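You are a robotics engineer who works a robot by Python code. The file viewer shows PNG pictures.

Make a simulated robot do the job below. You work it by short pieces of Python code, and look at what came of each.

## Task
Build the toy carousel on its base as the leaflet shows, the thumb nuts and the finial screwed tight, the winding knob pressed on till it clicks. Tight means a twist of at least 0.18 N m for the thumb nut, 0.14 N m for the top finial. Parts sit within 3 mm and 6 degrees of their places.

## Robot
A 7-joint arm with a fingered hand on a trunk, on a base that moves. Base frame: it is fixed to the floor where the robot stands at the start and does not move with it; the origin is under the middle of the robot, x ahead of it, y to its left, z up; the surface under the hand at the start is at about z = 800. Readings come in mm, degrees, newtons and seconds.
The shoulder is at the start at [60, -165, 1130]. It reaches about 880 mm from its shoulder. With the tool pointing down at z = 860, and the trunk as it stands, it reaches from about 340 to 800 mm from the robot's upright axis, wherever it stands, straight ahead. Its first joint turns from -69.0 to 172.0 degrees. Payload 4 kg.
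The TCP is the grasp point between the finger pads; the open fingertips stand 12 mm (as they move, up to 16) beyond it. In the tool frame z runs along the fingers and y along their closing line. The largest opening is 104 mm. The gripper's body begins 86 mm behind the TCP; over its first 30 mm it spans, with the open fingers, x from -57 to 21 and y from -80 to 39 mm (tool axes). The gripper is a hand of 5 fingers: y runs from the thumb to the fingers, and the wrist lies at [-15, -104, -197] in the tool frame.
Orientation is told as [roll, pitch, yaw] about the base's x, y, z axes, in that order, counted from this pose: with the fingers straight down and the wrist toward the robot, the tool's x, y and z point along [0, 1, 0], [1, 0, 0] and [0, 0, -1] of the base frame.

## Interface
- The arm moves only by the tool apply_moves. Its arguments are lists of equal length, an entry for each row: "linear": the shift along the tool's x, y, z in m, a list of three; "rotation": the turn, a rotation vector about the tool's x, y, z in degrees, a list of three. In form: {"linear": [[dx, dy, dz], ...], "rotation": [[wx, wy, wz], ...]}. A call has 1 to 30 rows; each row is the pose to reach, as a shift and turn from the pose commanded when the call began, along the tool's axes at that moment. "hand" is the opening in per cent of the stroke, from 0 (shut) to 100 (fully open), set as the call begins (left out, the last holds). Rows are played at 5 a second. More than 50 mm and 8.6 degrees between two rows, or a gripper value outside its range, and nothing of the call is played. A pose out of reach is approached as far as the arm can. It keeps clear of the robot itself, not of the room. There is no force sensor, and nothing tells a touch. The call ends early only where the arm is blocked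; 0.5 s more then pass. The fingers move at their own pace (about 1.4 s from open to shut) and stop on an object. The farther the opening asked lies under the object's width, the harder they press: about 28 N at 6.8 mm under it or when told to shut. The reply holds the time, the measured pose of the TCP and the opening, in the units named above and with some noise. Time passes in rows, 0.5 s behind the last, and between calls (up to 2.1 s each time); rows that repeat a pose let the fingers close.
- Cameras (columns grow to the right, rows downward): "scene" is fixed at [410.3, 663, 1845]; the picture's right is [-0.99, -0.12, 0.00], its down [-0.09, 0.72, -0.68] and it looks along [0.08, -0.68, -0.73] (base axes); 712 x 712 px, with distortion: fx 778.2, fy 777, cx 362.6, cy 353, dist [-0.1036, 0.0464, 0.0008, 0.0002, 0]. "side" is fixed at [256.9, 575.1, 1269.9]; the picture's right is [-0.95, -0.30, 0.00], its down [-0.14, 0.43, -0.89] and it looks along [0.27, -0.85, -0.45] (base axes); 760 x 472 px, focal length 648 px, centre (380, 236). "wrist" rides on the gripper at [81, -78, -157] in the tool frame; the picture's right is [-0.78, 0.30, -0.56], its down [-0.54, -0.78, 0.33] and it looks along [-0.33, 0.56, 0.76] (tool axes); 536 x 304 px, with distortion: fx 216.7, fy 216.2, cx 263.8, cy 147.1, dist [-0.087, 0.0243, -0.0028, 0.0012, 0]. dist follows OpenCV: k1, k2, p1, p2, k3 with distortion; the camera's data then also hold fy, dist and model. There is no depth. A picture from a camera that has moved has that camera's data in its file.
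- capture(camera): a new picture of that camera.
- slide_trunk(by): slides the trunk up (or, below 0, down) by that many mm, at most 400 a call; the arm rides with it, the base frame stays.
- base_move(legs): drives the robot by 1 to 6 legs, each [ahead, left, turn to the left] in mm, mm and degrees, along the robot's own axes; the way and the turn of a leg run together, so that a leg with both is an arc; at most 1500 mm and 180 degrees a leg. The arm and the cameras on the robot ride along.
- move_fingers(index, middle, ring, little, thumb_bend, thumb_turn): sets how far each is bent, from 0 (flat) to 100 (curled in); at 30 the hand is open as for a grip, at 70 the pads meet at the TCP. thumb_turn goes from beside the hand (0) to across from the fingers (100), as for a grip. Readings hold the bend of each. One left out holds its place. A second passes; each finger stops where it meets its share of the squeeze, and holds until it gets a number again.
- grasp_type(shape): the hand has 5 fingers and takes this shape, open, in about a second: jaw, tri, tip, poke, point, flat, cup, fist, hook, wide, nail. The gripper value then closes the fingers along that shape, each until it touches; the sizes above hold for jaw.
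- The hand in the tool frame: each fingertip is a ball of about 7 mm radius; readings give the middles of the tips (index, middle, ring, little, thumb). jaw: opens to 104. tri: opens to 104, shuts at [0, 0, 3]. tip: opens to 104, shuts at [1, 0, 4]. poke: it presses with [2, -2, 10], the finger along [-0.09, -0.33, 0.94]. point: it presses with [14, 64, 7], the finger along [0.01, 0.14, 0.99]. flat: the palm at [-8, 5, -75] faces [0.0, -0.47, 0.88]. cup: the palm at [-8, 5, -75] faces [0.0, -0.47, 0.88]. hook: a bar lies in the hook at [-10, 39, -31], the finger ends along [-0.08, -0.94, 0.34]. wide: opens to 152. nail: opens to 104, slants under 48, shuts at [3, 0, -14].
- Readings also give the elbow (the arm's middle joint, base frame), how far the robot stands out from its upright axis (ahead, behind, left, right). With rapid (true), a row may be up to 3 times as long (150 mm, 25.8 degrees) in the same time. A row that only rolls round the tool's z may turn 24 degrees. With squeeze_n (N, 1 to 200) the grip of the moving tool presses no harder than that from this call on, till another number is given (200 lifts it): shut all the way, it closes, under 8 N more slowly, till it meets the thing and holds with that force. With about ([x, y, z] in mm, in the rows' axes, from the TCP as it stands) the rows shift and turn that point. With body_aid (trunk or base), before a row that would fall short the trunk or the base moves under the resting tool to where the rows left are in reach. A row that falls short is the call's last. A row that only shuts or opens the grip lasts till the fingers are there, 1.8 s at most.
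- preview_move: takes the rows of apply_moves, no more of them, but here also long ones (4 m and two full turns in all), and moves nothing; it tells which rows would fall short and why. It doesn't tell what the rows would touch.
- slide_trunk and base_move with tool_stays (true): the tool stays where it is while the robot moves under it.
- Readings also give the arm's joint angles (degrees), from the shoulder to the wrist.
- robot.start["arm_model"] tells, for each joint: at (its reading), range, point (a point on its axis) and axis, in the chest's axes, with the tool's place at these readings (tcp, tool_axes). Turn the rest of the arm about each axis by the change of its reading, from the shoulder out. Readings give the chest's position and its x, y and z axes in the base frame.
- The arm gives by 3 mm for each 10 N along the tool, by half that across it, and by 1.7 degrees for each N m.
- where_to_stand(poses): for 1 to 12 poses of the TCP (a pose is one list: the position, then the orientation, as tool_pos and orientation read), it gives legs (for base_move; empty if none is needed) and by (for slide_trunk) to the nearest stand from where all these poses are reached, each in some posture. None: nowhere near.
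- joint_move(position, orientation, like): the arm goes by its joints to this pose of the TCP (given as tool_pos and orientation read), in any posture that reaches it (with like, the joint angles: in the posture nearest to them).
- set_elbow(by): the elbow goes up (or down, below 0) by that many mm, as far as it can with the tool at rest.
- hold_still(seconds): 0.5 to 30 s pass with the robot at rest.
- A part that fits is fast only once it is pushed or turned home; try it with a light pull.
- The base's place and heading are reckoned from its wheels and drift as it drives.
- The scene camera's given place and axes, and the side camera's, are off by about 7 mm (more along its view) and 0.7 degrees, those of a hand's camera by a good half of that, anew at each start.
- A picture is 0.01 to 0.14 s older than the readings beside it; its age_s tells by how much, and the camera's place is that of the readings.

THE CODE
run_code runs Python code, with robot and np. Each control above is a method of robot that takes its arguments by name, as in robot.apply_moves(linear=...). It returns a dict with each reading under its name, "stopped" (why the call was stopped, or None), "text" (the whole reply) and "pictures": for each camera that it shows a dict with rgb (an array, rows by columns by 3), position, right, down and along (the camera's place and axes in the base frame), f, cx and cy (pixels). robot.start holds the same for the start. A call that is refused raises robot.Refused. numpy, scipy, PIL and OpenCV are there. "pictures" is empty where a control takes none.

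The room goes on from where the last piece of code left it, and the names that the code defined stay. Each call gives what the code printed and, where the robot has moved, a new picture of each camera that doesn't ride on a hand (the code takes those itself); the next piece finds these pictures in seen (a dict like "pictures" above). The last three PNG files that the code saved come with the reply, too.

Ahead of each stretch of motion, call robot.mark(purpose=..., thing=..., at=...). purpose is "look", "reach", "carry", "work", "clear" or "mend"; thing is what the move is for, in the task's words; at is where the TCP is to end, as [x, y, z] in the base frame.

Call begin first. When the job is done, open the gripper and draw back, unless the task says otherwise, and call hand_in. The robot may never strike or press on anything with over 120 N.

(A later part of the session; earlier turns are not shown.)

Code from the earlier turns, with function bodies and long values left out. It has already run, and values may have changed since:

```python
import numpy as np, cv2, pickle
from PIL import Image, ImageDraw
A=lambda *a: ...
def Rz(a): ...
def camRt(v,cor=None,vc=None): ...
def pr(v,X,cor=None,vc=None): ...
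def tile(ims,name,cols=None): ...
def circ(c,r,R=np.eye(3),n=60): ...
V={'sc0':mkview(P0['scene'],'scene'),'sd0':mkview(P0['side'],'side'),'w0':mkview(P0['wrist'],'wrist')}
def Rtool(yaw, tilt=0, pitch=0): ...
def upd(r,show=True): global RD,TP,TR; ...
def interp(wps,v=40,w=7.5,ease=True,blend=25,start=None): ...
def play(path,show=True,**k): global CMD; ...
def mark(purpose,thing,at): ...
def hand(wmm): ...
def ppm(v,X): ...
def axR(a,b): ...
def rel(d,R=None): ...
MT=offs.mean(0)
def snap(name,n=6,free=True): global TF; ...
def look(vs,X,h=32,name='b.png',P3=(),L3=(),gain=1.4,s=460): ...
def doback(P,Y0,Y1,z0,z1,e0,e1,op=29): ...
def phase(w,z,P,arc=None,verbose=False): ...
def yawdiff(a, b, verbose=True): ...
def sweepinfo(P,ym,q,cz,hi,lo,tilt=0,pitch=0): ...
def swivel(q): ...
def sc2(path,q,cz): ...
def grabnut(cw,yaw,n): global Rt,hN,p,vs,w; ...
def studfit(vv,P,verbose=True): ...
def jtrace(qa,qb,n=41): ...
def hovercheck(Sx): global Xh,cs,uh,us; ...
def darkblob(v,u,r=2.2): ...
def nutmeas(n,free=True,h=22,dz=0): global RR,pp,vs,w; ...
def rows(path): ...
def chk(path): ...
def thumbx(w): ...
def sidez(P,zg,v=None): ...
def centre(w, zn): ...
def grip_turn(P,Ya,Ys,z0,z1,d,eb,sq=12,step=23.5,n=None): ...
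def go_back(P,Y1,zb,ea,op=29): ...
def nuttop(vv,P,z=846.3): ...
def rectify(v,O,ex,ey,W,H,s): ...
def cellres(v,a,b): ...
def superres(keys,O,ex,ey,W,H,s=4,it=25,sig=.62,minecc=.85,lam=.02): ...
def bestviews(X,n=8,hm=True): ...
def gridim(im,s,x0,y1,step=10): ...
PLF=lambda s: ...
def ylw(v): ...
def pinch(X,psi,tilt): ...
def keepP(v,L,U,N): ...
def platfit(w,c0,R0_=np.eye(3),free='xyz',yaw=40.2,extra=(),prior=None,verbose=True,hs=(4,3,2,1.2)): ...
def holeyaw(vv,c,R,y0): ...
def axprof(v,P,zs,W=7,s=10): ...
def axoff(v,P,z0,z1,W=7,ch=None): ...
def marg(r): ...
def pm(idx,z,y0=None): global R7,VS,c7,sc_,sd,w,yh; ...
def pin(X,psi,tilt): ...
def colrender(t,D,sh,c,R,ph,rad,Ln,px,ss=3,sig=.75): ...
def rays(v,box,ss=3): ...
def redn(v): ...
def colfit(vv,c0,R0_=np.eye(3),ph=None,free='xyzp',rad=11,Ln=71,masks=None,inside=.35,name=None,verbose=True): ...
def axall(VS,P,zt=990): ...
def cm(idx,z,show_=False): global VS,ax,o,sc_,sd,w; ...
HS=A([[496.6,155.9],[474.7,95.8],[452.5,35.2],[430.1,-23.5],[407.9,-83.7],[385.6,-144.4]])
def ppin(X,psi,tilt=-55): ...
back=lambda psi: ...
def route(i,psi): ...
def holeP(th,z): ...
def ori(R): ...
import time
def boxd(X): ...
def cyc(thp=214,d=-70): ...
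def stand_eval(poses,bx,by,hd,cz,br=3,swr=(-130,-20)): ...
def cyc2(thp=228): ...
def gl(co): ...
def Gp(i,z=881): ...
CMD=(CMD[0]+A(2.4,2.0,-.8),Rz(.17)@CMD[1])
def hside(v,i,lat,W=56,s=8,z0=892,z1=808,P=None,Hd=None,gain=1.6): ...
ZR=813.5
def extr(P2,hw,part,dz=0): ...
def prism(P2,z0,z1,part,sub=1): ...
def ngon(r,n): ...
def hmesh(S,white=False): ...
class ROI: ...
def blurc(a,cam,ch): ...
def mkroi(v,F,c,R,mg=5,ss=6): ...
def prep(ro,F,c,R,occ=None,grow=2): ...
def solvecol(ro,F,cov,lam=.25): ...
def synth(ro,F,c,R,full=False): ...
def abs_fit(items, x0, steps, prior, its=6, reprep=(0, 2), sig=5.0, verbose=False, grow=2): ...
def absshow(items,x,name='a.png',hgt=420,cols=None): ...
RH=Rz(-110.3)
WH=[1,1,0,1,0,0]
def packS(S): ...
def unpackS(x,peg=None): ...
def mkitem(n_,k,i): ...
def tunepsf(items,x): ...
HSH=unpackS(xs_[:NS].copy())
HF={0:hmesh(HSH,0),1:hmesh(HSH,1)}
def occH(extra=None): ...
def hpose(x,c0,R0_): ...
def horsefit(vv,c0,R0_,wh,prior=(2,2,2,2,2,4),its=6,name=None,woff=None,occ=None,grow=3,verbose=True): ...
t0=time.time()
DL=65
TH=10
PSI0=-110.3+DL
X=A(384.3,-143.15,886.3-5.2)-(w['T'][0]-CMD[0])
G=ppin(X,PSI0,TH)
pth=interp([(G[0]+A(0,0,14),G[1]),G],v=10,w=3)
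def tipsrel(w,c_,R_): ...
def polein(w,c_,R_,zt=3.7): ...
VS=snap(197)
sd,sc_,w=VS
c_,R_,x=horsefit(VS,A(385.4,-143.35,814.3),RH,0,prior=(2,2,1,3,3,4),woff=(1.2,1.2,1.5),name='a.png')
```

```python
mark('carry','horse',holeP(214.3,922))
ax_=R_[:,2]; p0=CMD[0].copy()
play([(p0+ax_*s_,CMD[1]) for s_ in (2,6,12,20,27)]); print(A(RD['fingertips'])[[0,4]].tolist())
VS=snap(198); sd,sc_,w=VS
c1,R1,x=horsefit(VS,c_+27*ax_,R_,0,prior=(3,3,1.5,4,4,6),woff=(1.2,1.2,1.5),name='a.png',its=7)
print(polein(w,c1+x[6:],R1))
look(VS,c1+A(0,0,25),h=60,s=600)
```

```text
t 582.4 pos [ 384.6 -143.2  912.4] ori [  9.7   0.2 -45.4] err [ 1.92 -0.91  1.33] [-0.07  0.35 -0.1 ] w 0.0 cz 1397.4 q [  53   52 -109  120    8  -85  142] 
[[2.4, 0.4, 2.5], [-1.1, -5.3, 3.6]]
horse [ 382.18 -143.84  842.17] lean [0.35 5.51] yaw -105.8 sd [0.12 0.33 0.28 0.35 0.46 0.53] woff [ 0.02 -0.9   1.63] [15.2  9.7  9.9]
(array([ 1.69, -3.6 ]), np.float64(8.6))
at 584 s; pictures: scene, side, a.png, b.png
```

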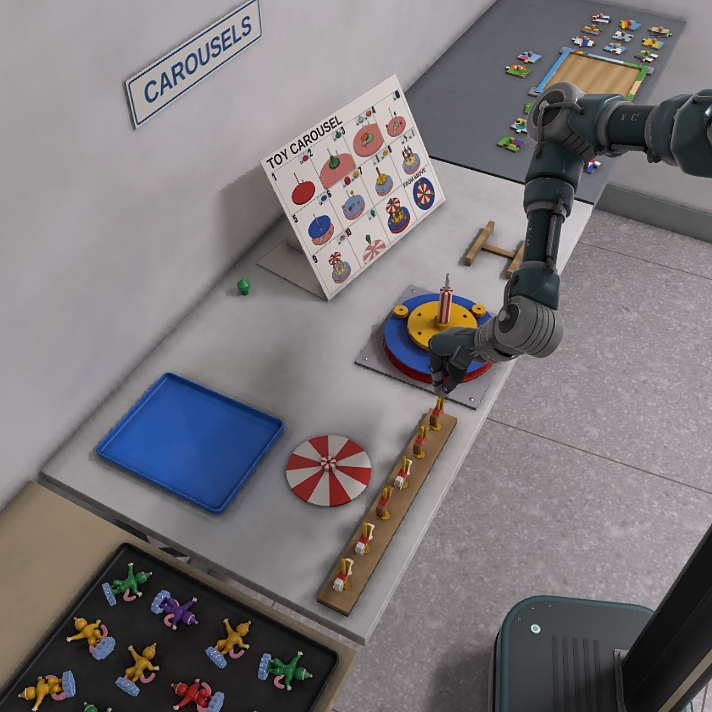

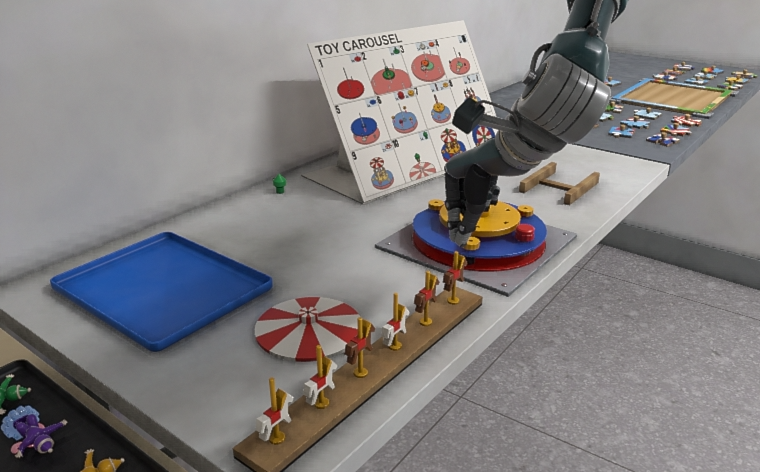

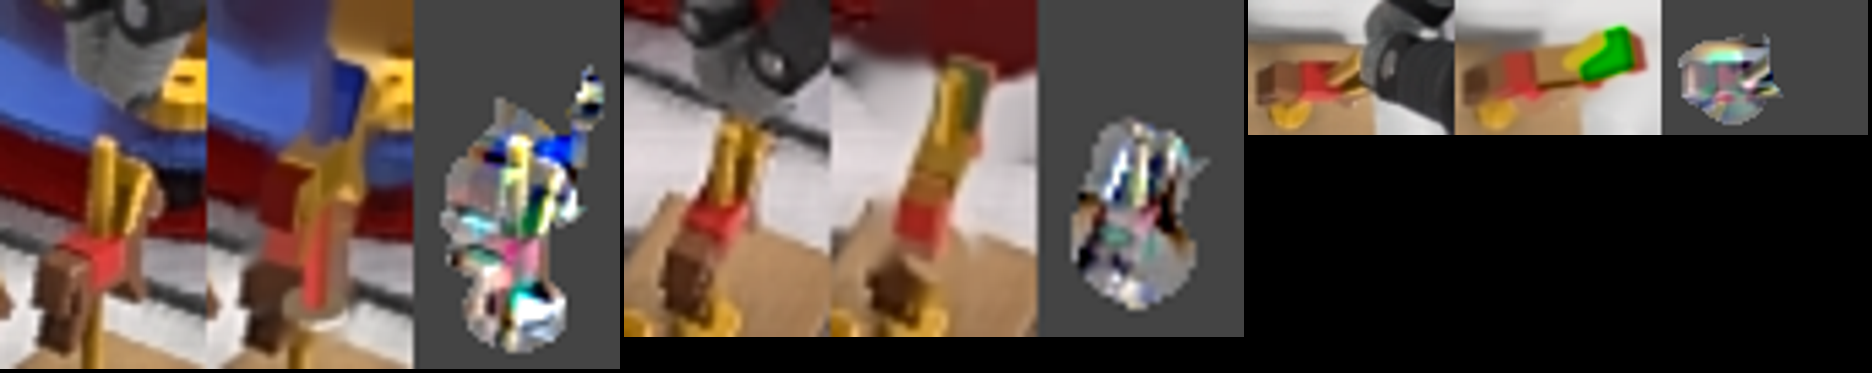

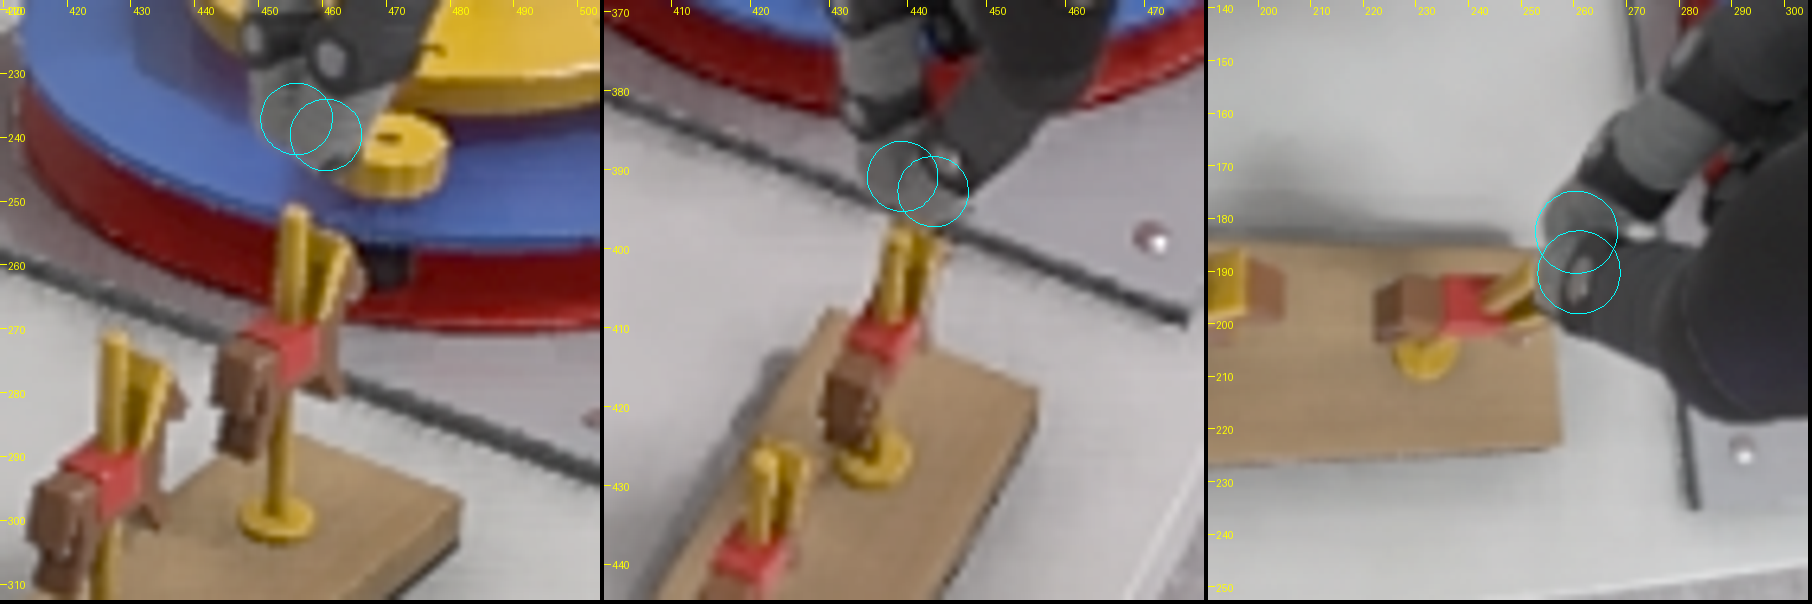

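```python
cand=[]
for k,v in V.items():
    if k[:2] in('sd','sc') and 'T' in v and 'tips' in v:
        T=v['T']; tp=v['tips']; d=camRt(v)[1]-T[0]; n=np.linalg.norm(d); d=T[1].T@d/n
        sh='tip' if tp[1][2]<-40 else ('tri' if tp[2][2]<-40 else 'jaw')
        cand.append((k,sh,np.round(d,2),round(tp[0][1]-tp[4][1]),round(ppm(v,T[0]),2)))
for sh in ('tip','tri'):
    for axn,f in (('+x',lambda d:d[0]),('-x',lambda d:-d[0]),('+y',lambda d:d[1]),('-y',lambda d:-d[1])):
        c_l=sorted([c_ for c_ in cand if c_[1]==sh],key=lambda c_:-f(c_[2]))[:7]; print(sh,axn,[(c_[0],float(f(c_[2])),c_[3]) for c_ in c_l])
```

```text
tip +x [('sc7', 0.94, 27), ('sc8', 0.93, 27), ('sc11', 0.93, 61), ('sc6', 0.92, 27), ('sc9', 0.92, 27), ('sc10', 0.92, 27), ('sc5', 0.91, 27)]
tip -x [('sc70', 0.62, 43), ('sc71', 0.62, 43), ('sc73', 0.6, 43), ('sc74', 0.6, 43), ('sc75', 0.6, 43), ('sc76', 0.6, 66), ('sc72', 0.59, 43)]
tip +y [('sd194', 0.94, 64), ('sd69', 0.93, 43), ('sd76', 0.91, 66), ('sd70', 0.9, 43), ('sd71', 0.9, 43), ('sd72', 0.9, 43), ('sd73', 0.9, 43)]
tip -y [('sd55', 0.87, 59), ('sd61', 0.87, 141), ('sd62', 0.87, 135), ('sd63', 0.87, 126), ('sd46', 0.86, 65), ('sd50', 0.86, 18), ('sd51', 0.86, 8)]
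tri +x [('sd97', 0.91, 34), ('sd95', 0.9, 54), ('sd139', 0.9, 43), ('sd96', 0.89, 33), ('sd121', 0.89, 51), ('sd138a1', 0.89, 30), ('sd143', 0.89, 33)]
tri -x [('sd101', 0.89, 31), ('sd102', 0.89, 31), ('sd104', 0.89, 30), ('sd103', 0.88, 32), ('sd112', 0.88, 43), ('sd113', 0.88, 45), ('sd114', 0.88, 45)]
tri +y [('sd138', 0.9, 42), ('sd89', 0.83, 34), ('sd80', 0.82, 33), ('sd81', 0.82, 29), ('sd82', 0.82, 29), ('sd83', 0.82, 33), ('sd84', 0.82, 34)]
tri -y [('sd160a0', 0.89, 26), ('sd160b', 0.89, 57), ('sd158a0', 0.81, 31), ('sd131a', 0.8, 32), ('sd132a', 0.8, 33), ('sd133a', 0.8, 31), ('sd134a', 0.8, 34)]
at 584 s; pictures: none, as the robot has not moved
```

```python
print([(c_[0],float(c_[2][0]),c_[3]) for c_ in sorted([c_ for c_ in cand if c_[1]=='tip' and c_[0][:2]=='sd'],key=lambda c_:-c_[2][0])[:16]])
def toolview(k,plane,off,s=3.6,gain=2.0):
    v=V[k]; T=v['T']; X_,Y_,Z_=T[1].T
    if plane=='yz': im,_=rectify(v,T[0]+off*X_-80*Y_-110*Z_,Y_,Z_,160,130,s); x0=-80
    else: im,_=rectify(v,T[0]+off*Y_-80*X_-110*Z_,X_,Z_,160,130,s); x0=-80
    im=(255*np.clip(im/255*gain,0,1)**.75).astype(np.uint8); I=gridim(im,s,x0,110,20); D=ImageDraw.Draw(I); D.text((200,20),k+' '+plane,fill=(255,0,0))
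    for tp in v['tips']:
        u=pr(v,T[0]+T[1]@tp); t=camRt(v)[1]; d=T[1].T@(T[0]+T[1]@tp-t); o_=T[1].T@(t-T[0]); j=0 if plane=='yz' else 1; q=o_+d*(off-o_[j])/d[j]; a,b=(q[1-j]+80)*s,(q[2]+110)*s; D.ellipse([a-7*s,b-7*s,a+7*s,b+7*s],outline=(255,0,0))
    return I
tile([toolview('sc8','yz',5),toolview('sd197','yz',5),toolview('sd97','yz',5),toolview('sd194','xz',35),toolview('sd191','xz',30),toolview('sd51','xz',-30)],'a.png',3)
```

```text
[('sd9', 0.88, 27), ('sd10', 0.88, 27), ('sd165', 0.88, 118), ('sd11', 0.86, 61), ('sd7', 0.85, 27), ('sd8', 0.85, 27), ('sd36', 0.83, 27), ('sd3', 0.81, 56), ('sd4', 0.81, 28), ('sd5', 0.81, 27), ('sd6', 0.81, 27), ('sd1', 0.8, 117), ('sd2', 0.79, 68), ('sd40', 0.79, 45), ('sd22', 0.78, 43), ('sd41', 0.78, 45)]
at 584 s; pictures: a.png
```

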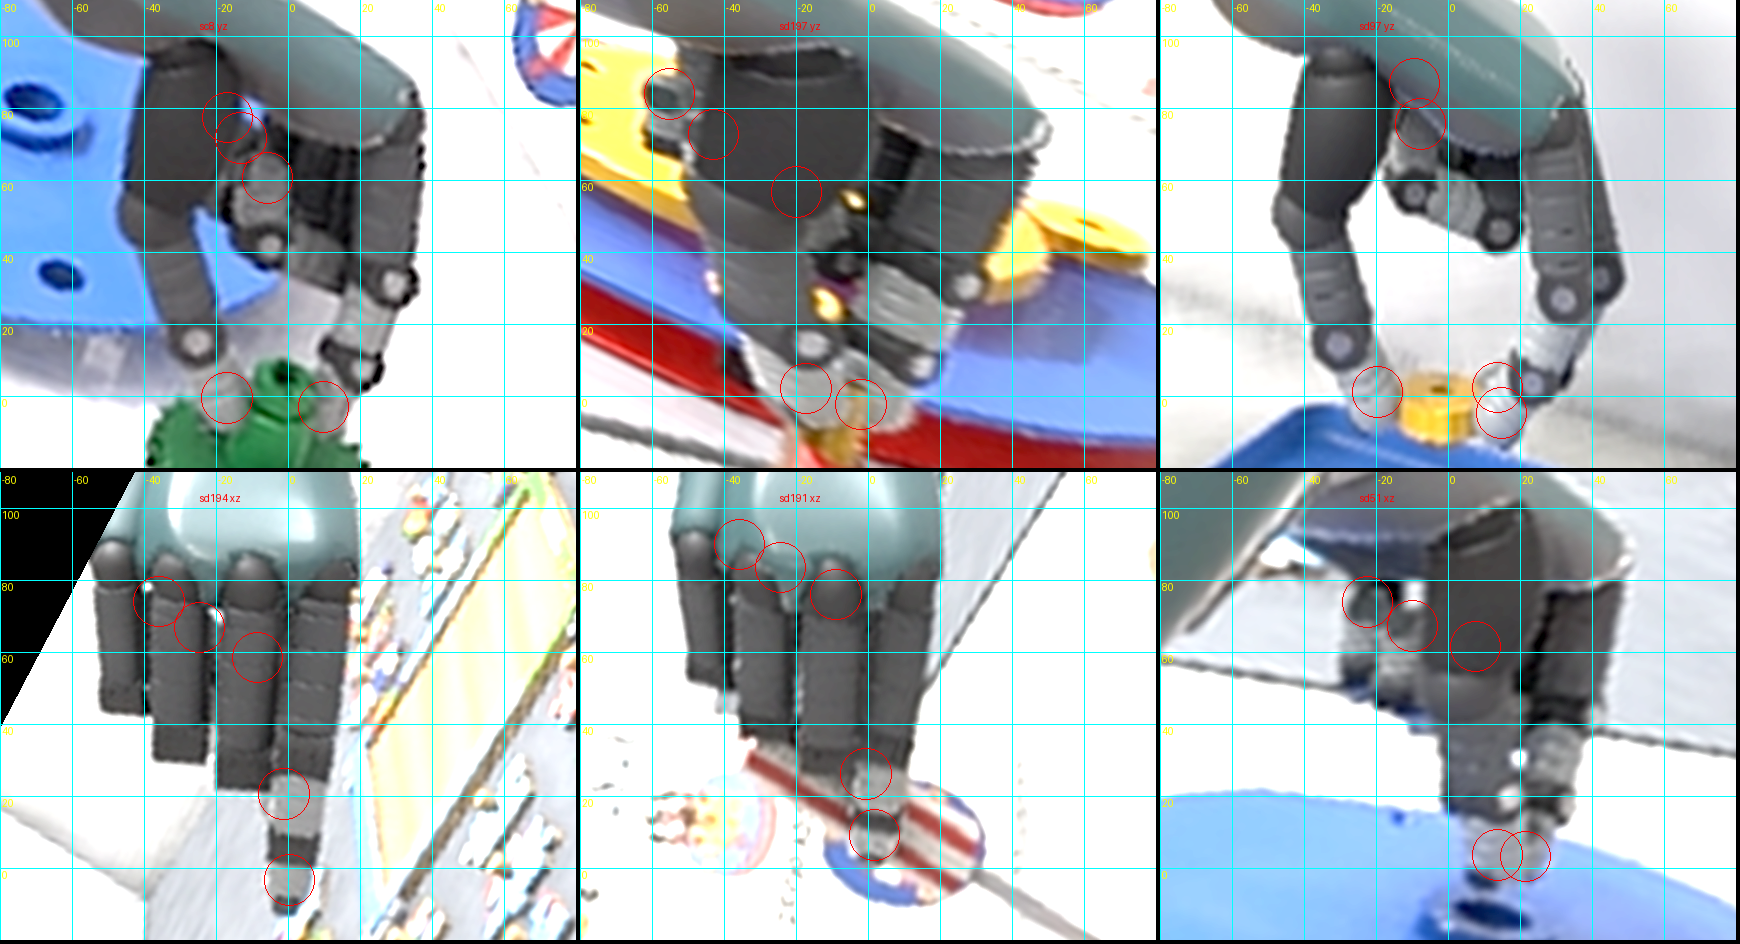

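```python
def handcaps(yi=7.,yt=-14.):
    di=yi-7; dt=yt+14
    I_=[(A(11,28,-80),9.5),(A(5.5,26.5+.62*di,-30),8.3),(A(2.5,17+.9*di,-8),7),(A(1.5,yi,3),7)]
    T_=[(A(5,-30,-90),14),(A(3,-30+.2*dt,-70),15),(A(0,-34+.5*dt,-47),11.5),(A(0,-22+.85*dt,-14),8.5),(A(0,yt,2),7.8)]
    M_=[(A(-11,29,-80),9.5),(A(-12.5,19.5,-30),8.3),(A(-10,-4,-41),7),(A(-9,-3,-59),7)]
    Rg=[(A(-32,27,-78),9),(A(-29.5,17.5,-36),8.3),(A(-26,-6,-47),7),(A(-25,-5,-67),7)]
    L_=[(A(-48,22,-84),8),(A(-46,13,-49),7.5),(A(-41,-5,-58),6.5),(A(-37,-5,-75),6.5)]
    Pm=[(A(10,22,-80),12),(A(-48,20,-86),11),(A(-42,-30,-112),16),(A(5,-25,-108),16),(A(10,22,-80),12),(A(-20,-5,-96),14)]
    out=[]
    for j,ch in enumerate((I_,T_,M_,Rg,L_,Pm)):
        for s_,((a,ra),(b,rb)) in enumerate(zip(ch[:-1],ch[1:])):
            for t_ in np.linspace(0,1,int(np.linalg.norm(b-a)/3)+2): out.append(np.r_[a+t_*(b-a),ra+t_*(rb-ra),j,np.linalg.norm(a+t_*(b-a)-ch[-1][0]) if j<2 else 99])
    return np.array(out)
def capview(k,yi,yt,s=4,hh=75,d=(0,0,0)):
    v=V[k]; T=v['T']; C_=handcaps(yi,yt); X=C_[:,:3]@T[1].T+T[0]+A(d); cen=T[0]+T[1]@A(-5,0,-45); n=int(hh*ppm(v,cen)); u0=np.round(pr(v,cen)).astype(int)-n; s=560/(2*n)
    im=Image.fromarray((255*np.clip(v['rgb']/255*1.8,0,1)**.8).astype(np.uint8)).crop((u0[0],u0[1],u0[0]+2*n,u0[1]+2*n)).resize((560,560),Image.LANCZOS); im=np.array(im)
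    for j,col in enumerate(((255,0,0),(0,255,0),(0,200,255),(255,255,0),(255,0,255))):
        m=np.zeros((560,560),np.uint8)
        for x_,c_ in zip(X[C_[:,4]==j],C_[C_[:,4]==j]): u=(pr(v,x_)-u0+.5)*s; cv2.circle(m,(int(u[0]),int(u[1])),int(c_[3]*ppm(v,x_)*s),1,-1)
        cv2.drawContours(im,cv2.findContours(m,cv2.RETR_LIST,cv2.CHAIN_APPROX_NONE)[0],-1,col,1)
    return Image.fromarray(im)
tile([capview('sd8',11,-17.5),capview('sc8',11,-17.5),capview('sd196',21,-22.3,d=(1.2,0,.8)),capview('sd197',5,-12,d=(1.2,0,.8)),capview('sd191',13.5,-20),capview('w197',5,-12)],'a.png',3)
```

```text
at 584 s; pictures: a.png
```

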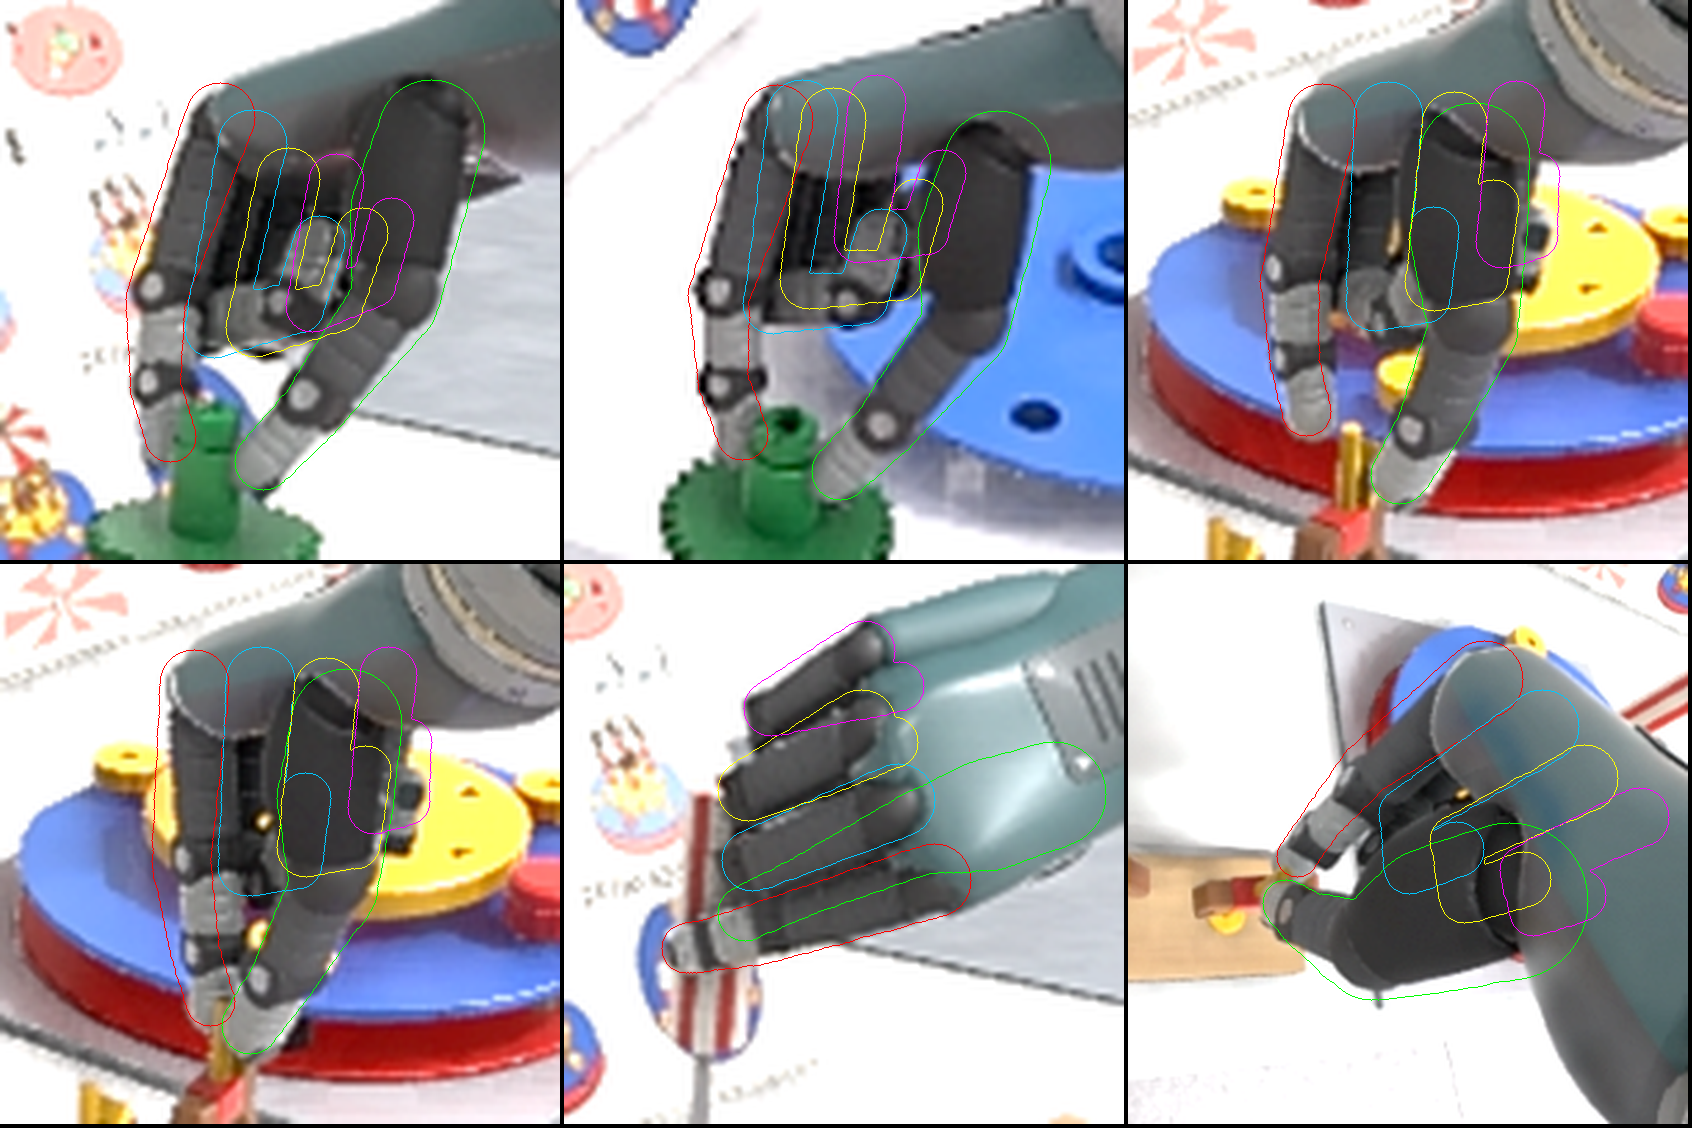

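```python
from scipy.spatial import cKDTree
from matplotlib_free import * if False else None
```

```text
Traceback (most recent call last):
  File "code320", line 2
    from matplotlib_free import * if False else None
                                  ^^
SyntaxError: invalid syntax
at 584 s; pictures: none, as the robot has not moved
```

```python
from scipy.spatial import cKDTree
def polyd(P2,q):
    a=P2[None]; b=np.roll(P2,-1,0)[None]; q=np.asarray(q,float).reshape(-1,1,2); e=b-a; t=np.clip(((q-a)*e).sum(-1)/(e*e).sum(-1),0,1); d=np.linalg.norm(q-a-t[...,None]*e,axis=-1).min(1)
    cr=((a[...,1]>q[...,1])!=(b[...,1]>q[...,1]))&(q[...,0]<a[...,0]+(q[...,1]-a[...,1])*e[...,0]/(e[...,1]+1e-12)); return np.where(cr.sum(1)%2==1,-d,d)
def cyld(X,r,z0,z1):
    a=np.hypot(X[:,0],X[:,1])-r; b=np.maximum(z0-X[:,2],X[:,2]-z1); return np.hypot(np.maximum(a,0),np.maximum(b,0))+np.minimum(np.maximum(a,b),0)
def horsed(X,wh,body=True):
    d=np.minimum(cyld(X,2.6,0,73.4),cyld(X,7.8,0,2))
    if body:
        dz=HSH['dzw'][0]*wh
        for k,hw in zip(('body','mane','sadd'),HSH['hw']):
            a=polyd(HSH[k]+[0,dz],X[:,[0,2]]); b=np.abs(X[:,1])-hw; d=np.minimum(d,np.hypot(np.maximum(a,0),np.maximum(b,0))+np.minimum(np.maximum(a,b),0))
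    return d
def gripclear(wh,u,z,dl,tilt,pitch=0,rack=False):
    R=Rtool(dl,tilt,pitch); out={}
    for yi,yt,yc in ((7,-14,-3.5),(14.5,-16,-.5)):
        C_=handcaps(yi,yt); X=(C_[:,:3]-A(.7,yc,2.6))@R.T+A(u,0,z+HSH['dzw'][0]*wh); r=C_[:,3]; cc_=A(0,48,0); o_={}
        o_['pole']=(horsed(X,wh,False)-r)[C_[:,5]>6].min()
        if rack:
            o_['F']=(horsed(X-A(64,0,0),0)-r).min(); o_['R']=(horsed(X+A(64,0,0),0)-r).min()
        else:
            o_['col']=(np.minimum(cyld(X-cc_,11,0,84),cyld(X-cc_,3,0,122.5))-r).min()
            for nm,a in (('F',60),('R',-60)): o_[nm]=(horsed((X-cc_)@Rz(a)+cc_,1-wh)-r).min()
        for k in o_: out[k]=min(out.get(k,99),round(float(o_[k]),1))
    return out
for u,z in ((13.5,55),(10,51),(7,43),(-4,44),(-14.5,42)):
    print('pinch',u,z,'flat r',round(float(-polyd(HSH['body'],(u,z))[0]),1))
    for wh in (0,1):
        print('  ','BW'[wh],' '.join('%d:%s'%(t_,tuple(round(v_) for v_ in gripclear(wh,u,z,90,t_).values())) for t_ in (-45,-30,-15,0,10,20)))
```

```text
pinch 13.5 55 flat r 4.2
   B -45:(6, 1, 16, 9) -30:(7, -2, 16, 22) -15:(8, -3, 16, 33) 0:(10, 0, 10, 35) 10:(11, 3, 5, 35) 20:(12, 7, 0, 35)
   W -45:(1, 1, 7, 1) -30:(3, -2, 8, 15) -15:(8, -3, 8, 27) 0:(10, -1, 0, 33) 10:(11, 2, -2, 34) 20:(12, 7, -7, 34)
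pinch 10 51 flat r 3.6
   B -45:(4, 3, 16, 4) -30:(5, 0, 16, 17) -15:(6, -3, 16, 28) 0:(7, -2, 8, 31) 10:(8, 0, 2, 31) 20:(9, 4, -2, 31)
   W -45:(1, 3, 10, -4) -30:(-1, 0, 11, 10) -15:(4, -3, 7, 23) 0:(7, -2, -4, 30) 10:(8, 0, -5, 31) 20:(9, 4, -6, 31)
pinch 7 43 flat r 5.5
   B -45:(4, 4, 15, -3) -30:(3, 2, 15, 10) -15:(5, -2, 11, 23) 0:(6, -3, 0, 26) 10:(6, -1, -6, 26) 20:(7, 2, -3, 26)
   W -45:(3, 4, 14, -6) -30:(-6, 2, 15, 3) -15:(-3, -2, 5, 18) 0:(6, -3, -6, 28) 10:(6, -1, -8, 29) 20:(7, 2, -6, 29)
pinch -4 44 flat r 3.6
   B -45:(7, 9, 26, -5) -30:(6, 7, 26, 2) -15:(4, 4, 20, 13) 0:(4, -1, 8, 16) 10:(4, -3, 0, 16) 20:(4, -3, -7, 16)
   W -45:(7, 9, 25, -5) -30:(4, 6, 25, -3) -15:(-5, 2, 16, 9) 0:(-3, -1, 4, 18) 10:(4, -3, -4, 18) 20:(4, -3, -10, 18)
pinch -14.5 42 flat r 1.0
   B -45:(14, 15, 36, -5) -30:(12, 10, 36, -4) -15:(8, 7, 29, 3) 0:(1, 3, 15, 5) 10:(-1, 2, 5, 5) 20:(1, -2, -1, 5)
   W -45:(14, 15, 36, -8) -30:(6, 8, 36, -5) -15:(0, 5, 22, 0) 0:(-6, 1, 5, 8) 10:(-6, 2, -3, 8) 20:(0, -2, -4, 8)
at 584 s; pictures: none, as the robot has not moved
```

```python
for wh in (0,1):
    for u,z in ((-4,43),(-5.5,43)):
        print('BW'[wh],u,z,' '.join('%d:%s/%s'%(t_,tuple(round(v_) for v_ in gripclear(wh,u,z,90,t_).values()),tuple(round(v_) for v_ in gripclear(wh,u,z,90,t_,rack=True).values())[1:]) for t_ in (-36,-32,-28,-24,-20)))
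PIN=A(.7,-3.3,2.6)
def hgrip(c,H_,wh,tilt,u=-4,z=43,pin_=PIN,dyaw=0,pitch=0):
    R=Rtool(H_+90+dyaw,tilt,pitch); X=A(c)+Rz(H_)@A(u,0,z+HSH['dzw'][0]*wh); return (X-R@pin_,R)
def cyc3(tl=-30,thp=214):
    g=lambda i,dz,wh:hgrip(A(*HS[i],ZR+dz),-110.3,wh,tl); hp=lambda th,dz:hgrip(holeP(th,850.7+dz),th+90,1,tl)
    return [g(0,0,1),g(0,70,1),g(2,0,0),g(3,0,1),g(5,0,0),g(5,70,0),hgrip(A(300,-260,880),-83,1,tl),hp(thp,20),hp(thp,0),hp(thp+30,0),hp(thp+60,0),hp(thp+60,80)]
for bx,by,cz_ in ((-4.5,39.4,1397),(-4.5,39.4,1320),(-4.5,120,1397),(-4.5,120,1320),(-60,100,1320),(-60,100,1250)):
    o_=stand_eval(cyc3(),bx,by,0,cz_,3,(-180,0)); print(bx,by,cz_,[round(x[0]) for x in o_],[x[2] for x in o_],[int(x[1]) for x in o_])
```

```text
B -4 43 -36:(6, 8, 26, -2)/(39, 23) -32:(6, 8, 26, 1)/(39, 24) -28:(6, 7, 26, 3)/(39, 26) -24:(5, 6, 26, 6)/(39, 27) -20:(4, 5, 24, 9)/(39, 28)
B -5.5 43 -36:(7, 9, 27, -3)/(41, 22) -32:(7, 8, 28, 0)/(41, 23) -28:(6, 7, 28, 2)/(41, 25) -24:(6, 6, 28, 5)/(41, 26) -20:(5, 5, 25, 8)/(41, 27)
W -4 43 -36:(4, 7, 25, -5)/(39, 14) -32:(4, 6, 25, -5)/(39, 18) -28:(3, 6, 25, -2)/(39, 22) -24:(1, 5, 23, 1)/(39, 24) -20:(-2, 4, 20, 4)/(38, 26)
W -5.5 43 -36:(5, 7, 27, -5)/(41, 14) -32:(4, 6, 27, -5)/(41, 18) -28:(3, 6, 27, -3)/(40, 21) -24:(2, 6, 25, 0)/(40, 23) -20:(-1, 4, 22, 3)/(40, 24)
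-4.5 39.4 1397 [-99, 4, 22, 23, 31, 26, 19, 37, 39, 47, 31, 41] [0, 0, 100, 124, 124, 88, 124, 144, 148, 132, 120, 104] [0, -64, -96, -100, -8, 0, -124, -44, -44, -44, -56, -72]
-4.5 39.4 1320 [4, 8, 20, 19, 26, 17, 5, 25, 28, 43, 41, 39] [0, 4, 44, 68, 84, 40, 0, 104, 112, 116, 104, 76] [-64, -80, -108, -108, 0, 0, -124, -68, -64, -44, -72, -72]
-4.5 120 1397 [14, 18, 24, 29, 38, 31, 23, 43, 43, 48, 18, 30] [84, 104, 124, 124, 128, 124, 128, 148, 152, 116, 112, 100] [-64, -92, -12, -12, -20, -12, -136, -40, -44, -56, -52, -68]
-4.5 120 1320 [18, 18, 20, 23, 30, 20, 11, 37, 40, 45, 30, 36] [104, 48, 80, 104, 124, 92, 108, 104, 108, 120, 100, 84] [-92, -108, -108, -4, -12, -12, -104, -48, -44, -52, -64, -80]
-60 100 1320 [11, 15, 24, 25, 29, 23, 15, 39, 42, 51, 32, 39] [72, 96, 120, 128, 128, 104, 120, 116, 132, 120, 108, 92] [-72, -88, -108, -108, -8, -4, -120, -56, -52, -56, -64, -80]
-60 100 1250 [15, 15, 22, 22, 21, 20, 6, 32, 34, 47, 38, 38] [96, 48, 52, 48, 72, 36, 0, 72, 76, 108, 96, 72] [-88, -104, -116, -112, -112, -112, -108, -68, -64, -56, -80, -84]
at 584 s; pictures: none, as the robot has not moved
```

```python
Xf=A([[x_,y_,z_] for x_ in (-200,0,200,330) for y_ in (340,420) for z_ in (0,300)]); sc=[]
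for k,v in V.items():
    if k[0]!='w': continue
    Rc_,t=camRt(v); Y=(Xf-t)@Rc_; U=pr(v,Xf); ok=(Y[:,2]>50)&(np.hypot(Y[:,0],Y[:,1])<1.6*Y[:,2])&(U[:,0]>0)&(U[:,0]<270)&(U[:,1]>0)&(U[:,1]<304)|((Y[:,2]>50)&(np.hypot(Y[:,0],Y[:,1])<1.6*Y[:,2])&(U[:,0]>0)&(U[:,0]<536)&(U[:,1]>0)&(U[:,1]<100))
    sc.append((int(ok.sum()),k))
sc.sort(reverse=True); print(sc[:12])
ims=[]
for _,k in [sc[0],sc[3],sc[7],sc[12]]:
    v=V[k]; I=Image.fromarray(v['rgb']).resize((804,456)); D=ImageDraw.Draw(I); Rc_,t=camRt(v)
    for a,b in (((-275,360),(272,360)),((272,360),(272,-120))):
        X=np.c_[np.linspace(a,b,30),np.zeros(30)]; Y=(X-t)@Rc_; X=X[(Y[:,2]>50)&(np.hypot(Y[:,0],Y[:,1])<1.6*Y[:,2])]
        for u in (pr(v,X).reshape(-1,2)*1.5 if len(X) else []): D.ellipse([u[0]-1,u[1]-1,u[0]+1,u[1]+1],fill=(255,0,0))
    ims.append(I)
tile(ims,'a.png',2)
```

```text
[(14, 'w84'), (14, 'w83'), (14, 'w82'), (14, 'w81'), (14, 'w80'), (14, 'w138'), (13, 'w94'), (13, 'w93'), (13, 'w92'), (13, 'w91'), (13, 'w90'), (13, 'w89')]
at 584 s; pictures: a.png
```

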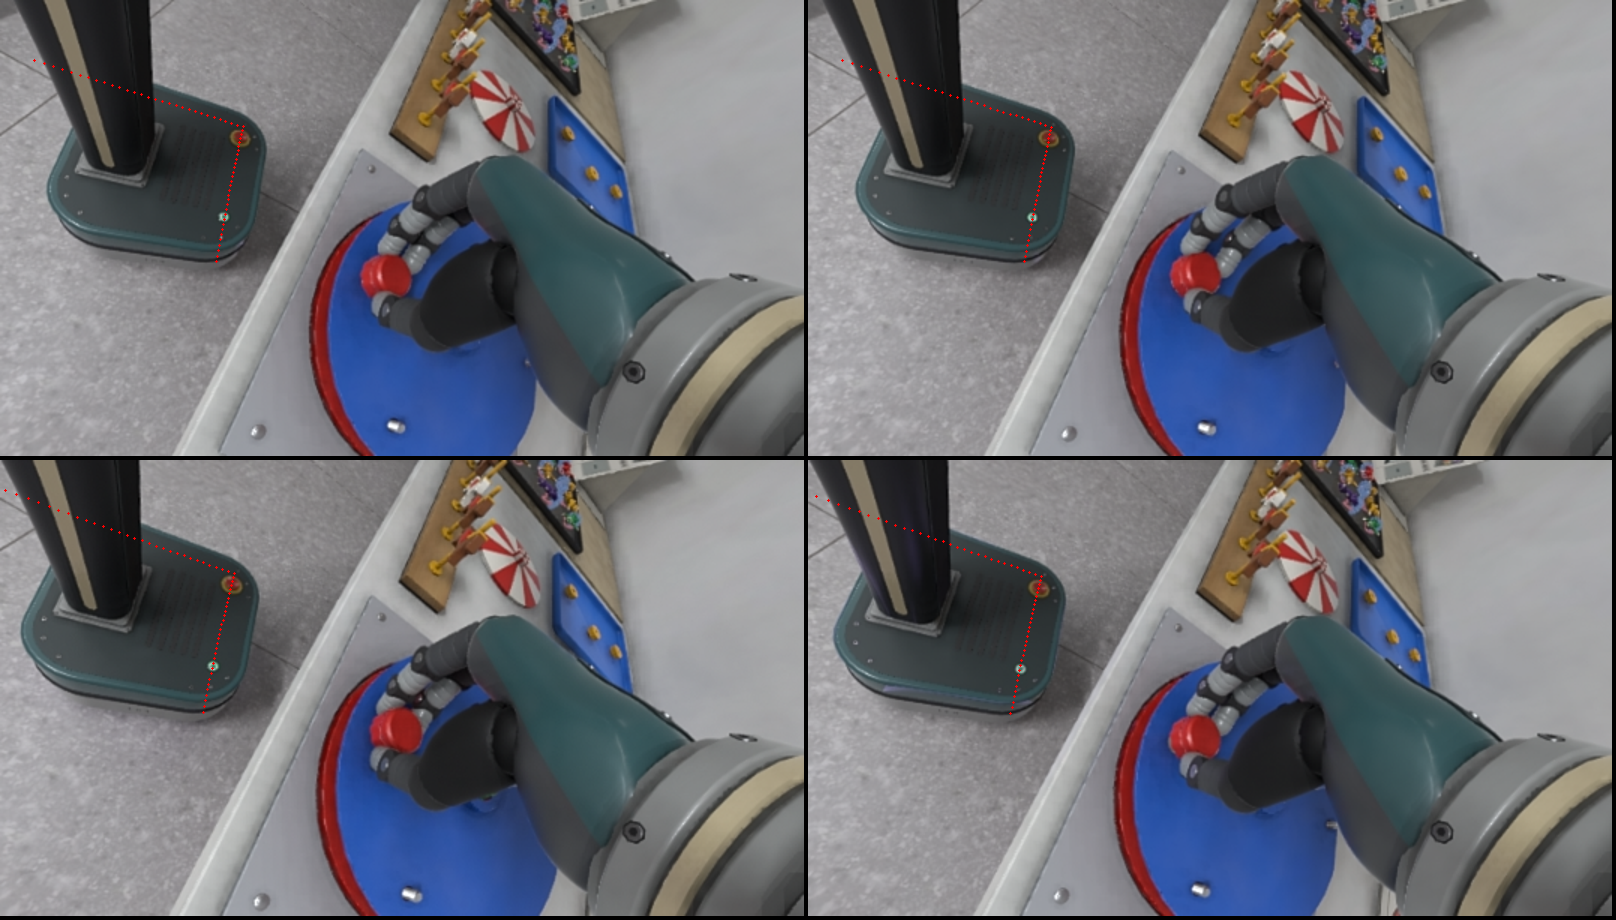

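```python
TH=-30
G=hgrip(A(*HS[3],ZR),-110.3,1,TH); mark('reach','horse',G[0])
e0=TP-CMD[0]; b0=A(RD['robot x, y, heading'])
r=robot.base_move(legs=[[0,80,0]]); b1=A(r['robot x, y, heading']); print(r['stopped'],b0,b1)
CMD=(CMD[0]+A(*(b1-b0)[:2],0),CMD[1]); upd(r)
Hv=(G[0]-28*G[1][:,2],G[1])
pth=interp([hgrip(A(*HS[3],ZR+72)+14*A(.35,.94,0),-114,1,TH+6),Hv],v=22,w=7); chk(pth)
def pathclear(path,yi,yt,skip=(),horses=None):
    C_=handcaps(yi,yt); m=99
    for p_,R_ in path:
        X=C_[:,:3]@R_.T+p_
        for i in (horses if horses is not None else RACK):
            if i not in skip: m=min(m,(horsed((X-A(*HS[i],ZR))@RH,WH[i])-C_[:,3]).min())
    return round(float(m),1)
RACK=[0,1,2,3,4,5]
print(len(pth),[pathclear([x_],19,-20) for x_ in pth])
```

```text
None [-4.6 39.4 -0.1] [ -2.4 118.2  -0.2]
t 585.4 pos [385.1 -63.4 912.8] ori [  9.7   0.2 -45.4] err [0.22 0.09 1.73] [-0.07  0.35 -0.1 ] w 0.0 cz 1398.1 q [  52   52 -109  120    8  -85  142] 
9 [17.9, 25.4, 27.8, 22.8, 23.5, 29.0, 19.1, 14.1, 13.9]
at 586 s; pictures: scene, side
```

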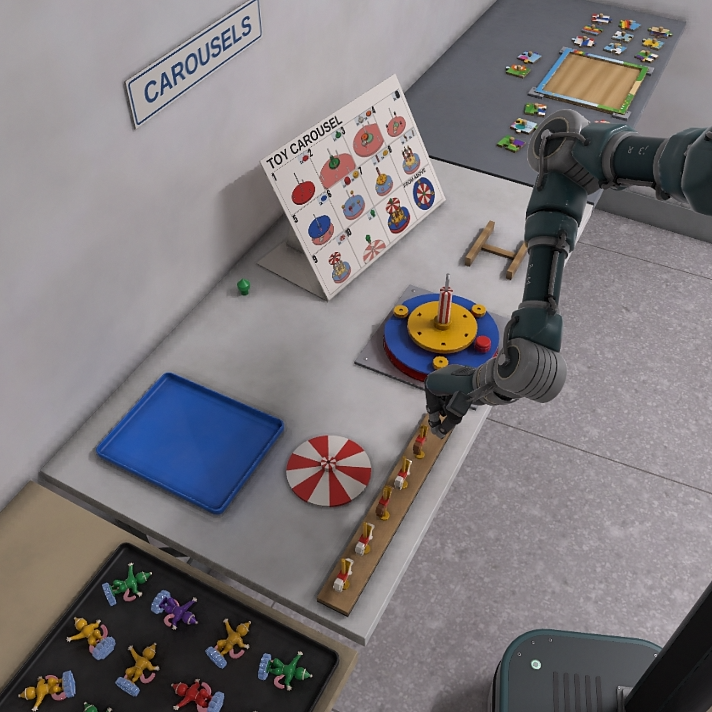

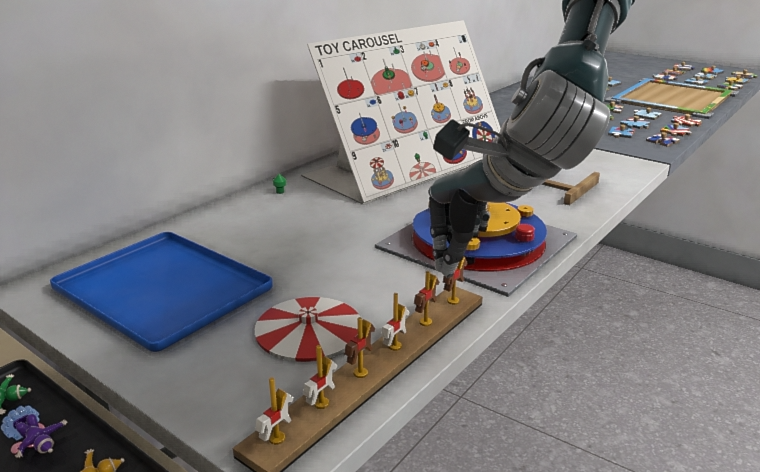

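```python
play(pth,hand=hand(25)); print(RD['elbow'])
VS=snap(199); sd,sc_,w=VS
c_,R_,x=horsefit([w],A(*HS[3],ZR),RH,1,prior=(3,3,1.0,0,0,0),name='a.png',its=7)
print('fused-CMD',w['T'][0]-CMD[0],'reading-CMD',TP-CMD[0],w['tips'][[0,4]].tolist())
look(VS,A(*HS[3],860),h=60,s=600,L3=[circ(A(*HS[i],887),2.6) for i in (2,3,4)])
```

```text
t 589.7 pos [439.2  -8.1 871.5] ori [-30.1   0.3 -20.6] err [-0.48 -0.99 -0.07] [ 0.01  0.32 -0.3 ] w 25.6 cz 1395.4 q [  60   22 -115   91   28  -96  102] 
[335.8, -152.1, 1229.3]
horse [429.61 -23.51 813.71] lean [0. 0.] yaw -110.3 sd [0.02 0.16 0.13 0.   0.   0.  ]  [4.5]
fused-CMD [-0.33 -0.21 -0.02] reading-CMD [-0.48 -0.99 -0.07] [[0.3, 19.5, 3.5], [0.3, -20.7, 2.3]]
at 590 s; pictures: scene, side, a.png, b.png
```

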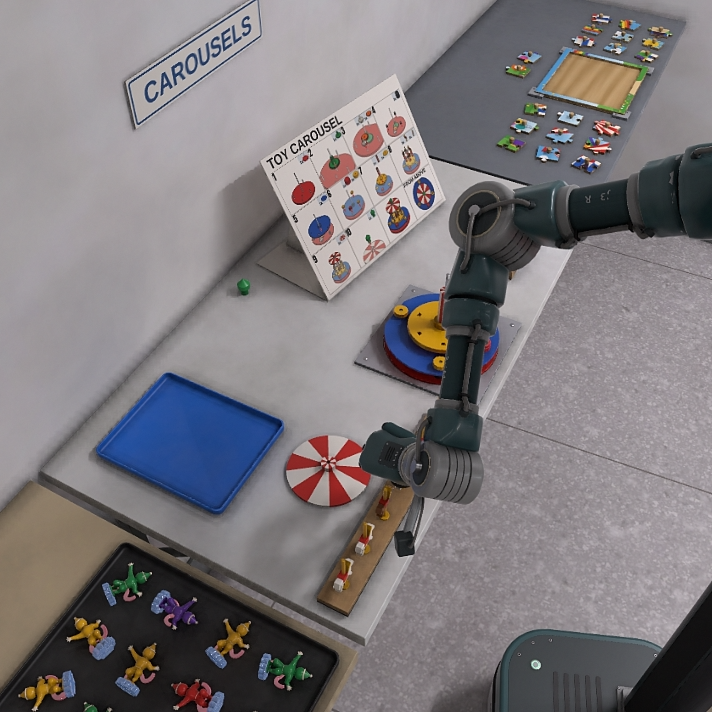

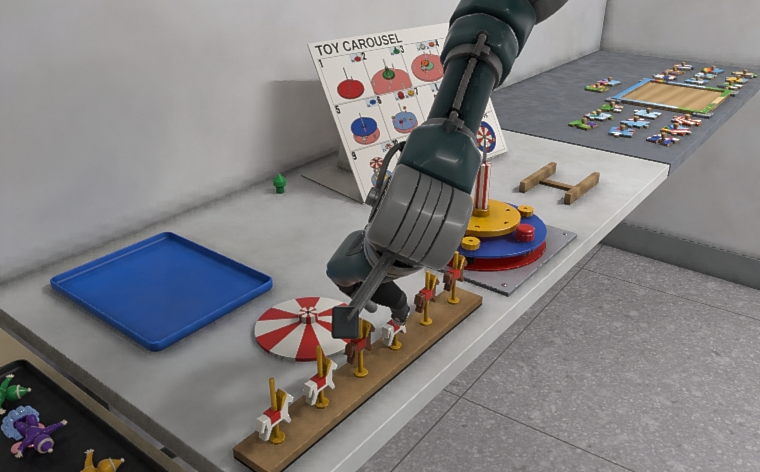

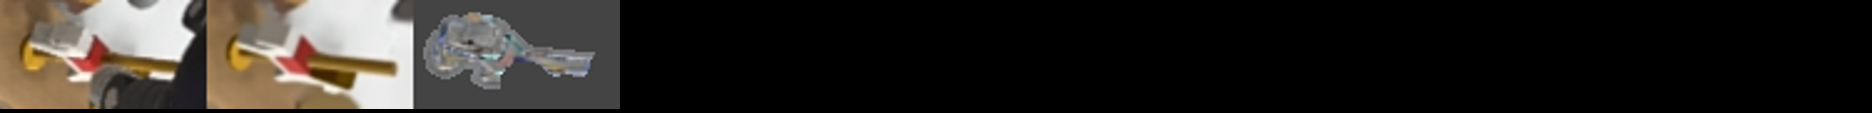

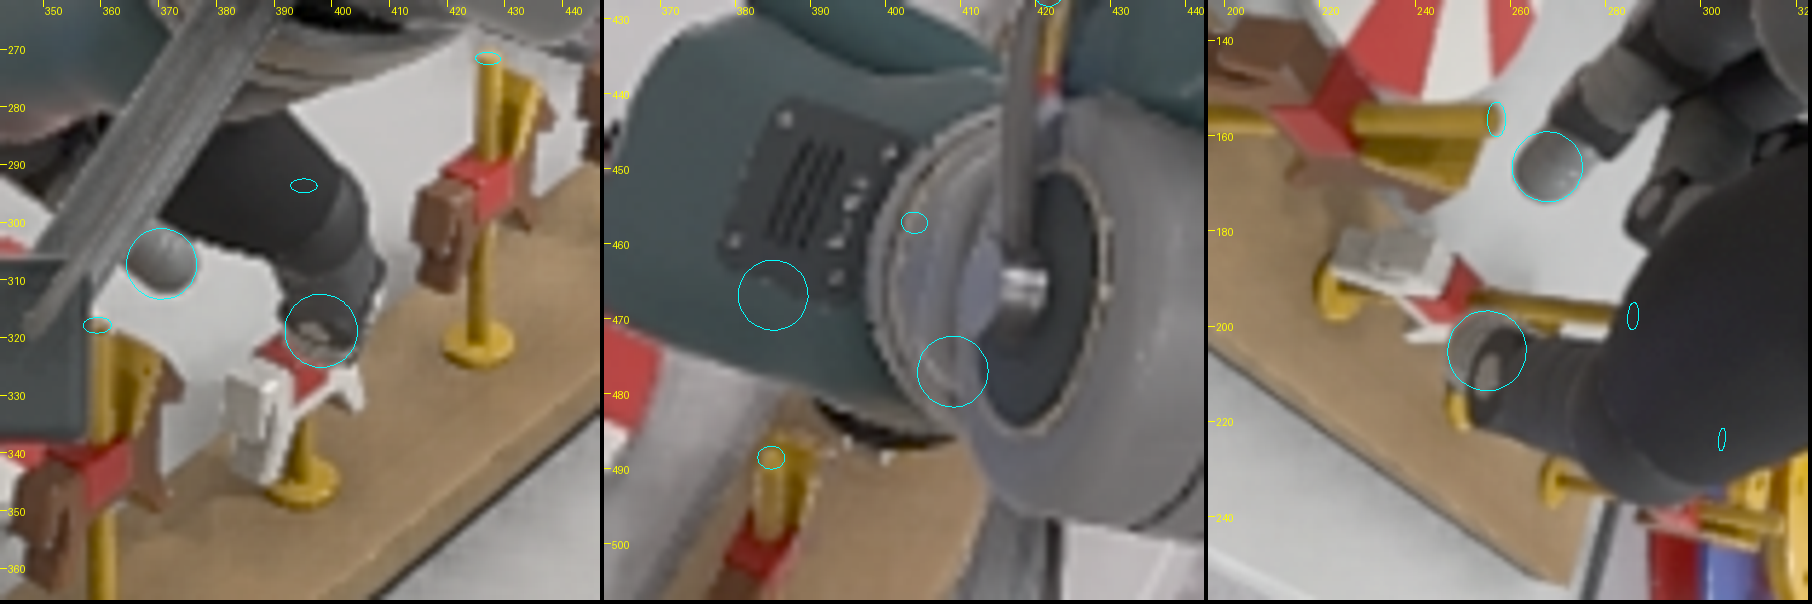

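```python
G=hgrip(c_-(w['T'][0]-CMD[0]),-110.3,1,TH)
pth=interp([G],v=11,w=4); chk(pth); print([pathclear([x_],19.5,-20.7) for x_ in pth]); play(pth)
VS=snap(200); sd,sc_,w=VS
c_,R_,x=horsefit([w],c_,RH,1,prior=(2,2,.6,0,0,0),its=5)
def inhand(w,c,R,wh,u=-4,z=43):
    T=w['T']; X=c+R@A(u,0,z+HSH['dzw'][0]*wh); return np.round(T[1].T@(X-T[0]),1)
print('saddle in tool',inhand(w,c_,R_,1))
if np.abs(inhand(w,c_,R_,1)-PIN).max()<1.6:
    play([CMD],hand=0,squeeze_n=8); print(A(RD['fingertips'])[[0,4]].tolist())
    VS=snap(201); sd,sc_,w=VS
    c1,R1,x=horsefit([sd,w],c_,RH,1,prior=(2,2,1,4,4,6),woff=(1,1,1),name='a.png',its=7); print(inhand(w,c1+x[6:],R1,1))
look(VS,A(*HS[3],850),h=55,s=600)
```

```text
[12.5, 6.5, 4.6, 4.5]
t 590.8 pos [433.4 -20.5 849.5] ori [-30.    0.3 -20.6] err [-1.26 -0.46  1.95] [ 0.1   0.28 -0.3 ] w 25.6 cz 1395.5 q [  58   22 -116   89   26  -94  103] 
horse [429.15 -23.99 812.72] lean [0. 0.] yaw -110.3 sd [0.05 0.19 0.15 0.   0.   0.  ]  [5.]
saddle in tool [ 0.8 -3.5  4.2]
at 591 s; pictures: scene, side, b.png
```

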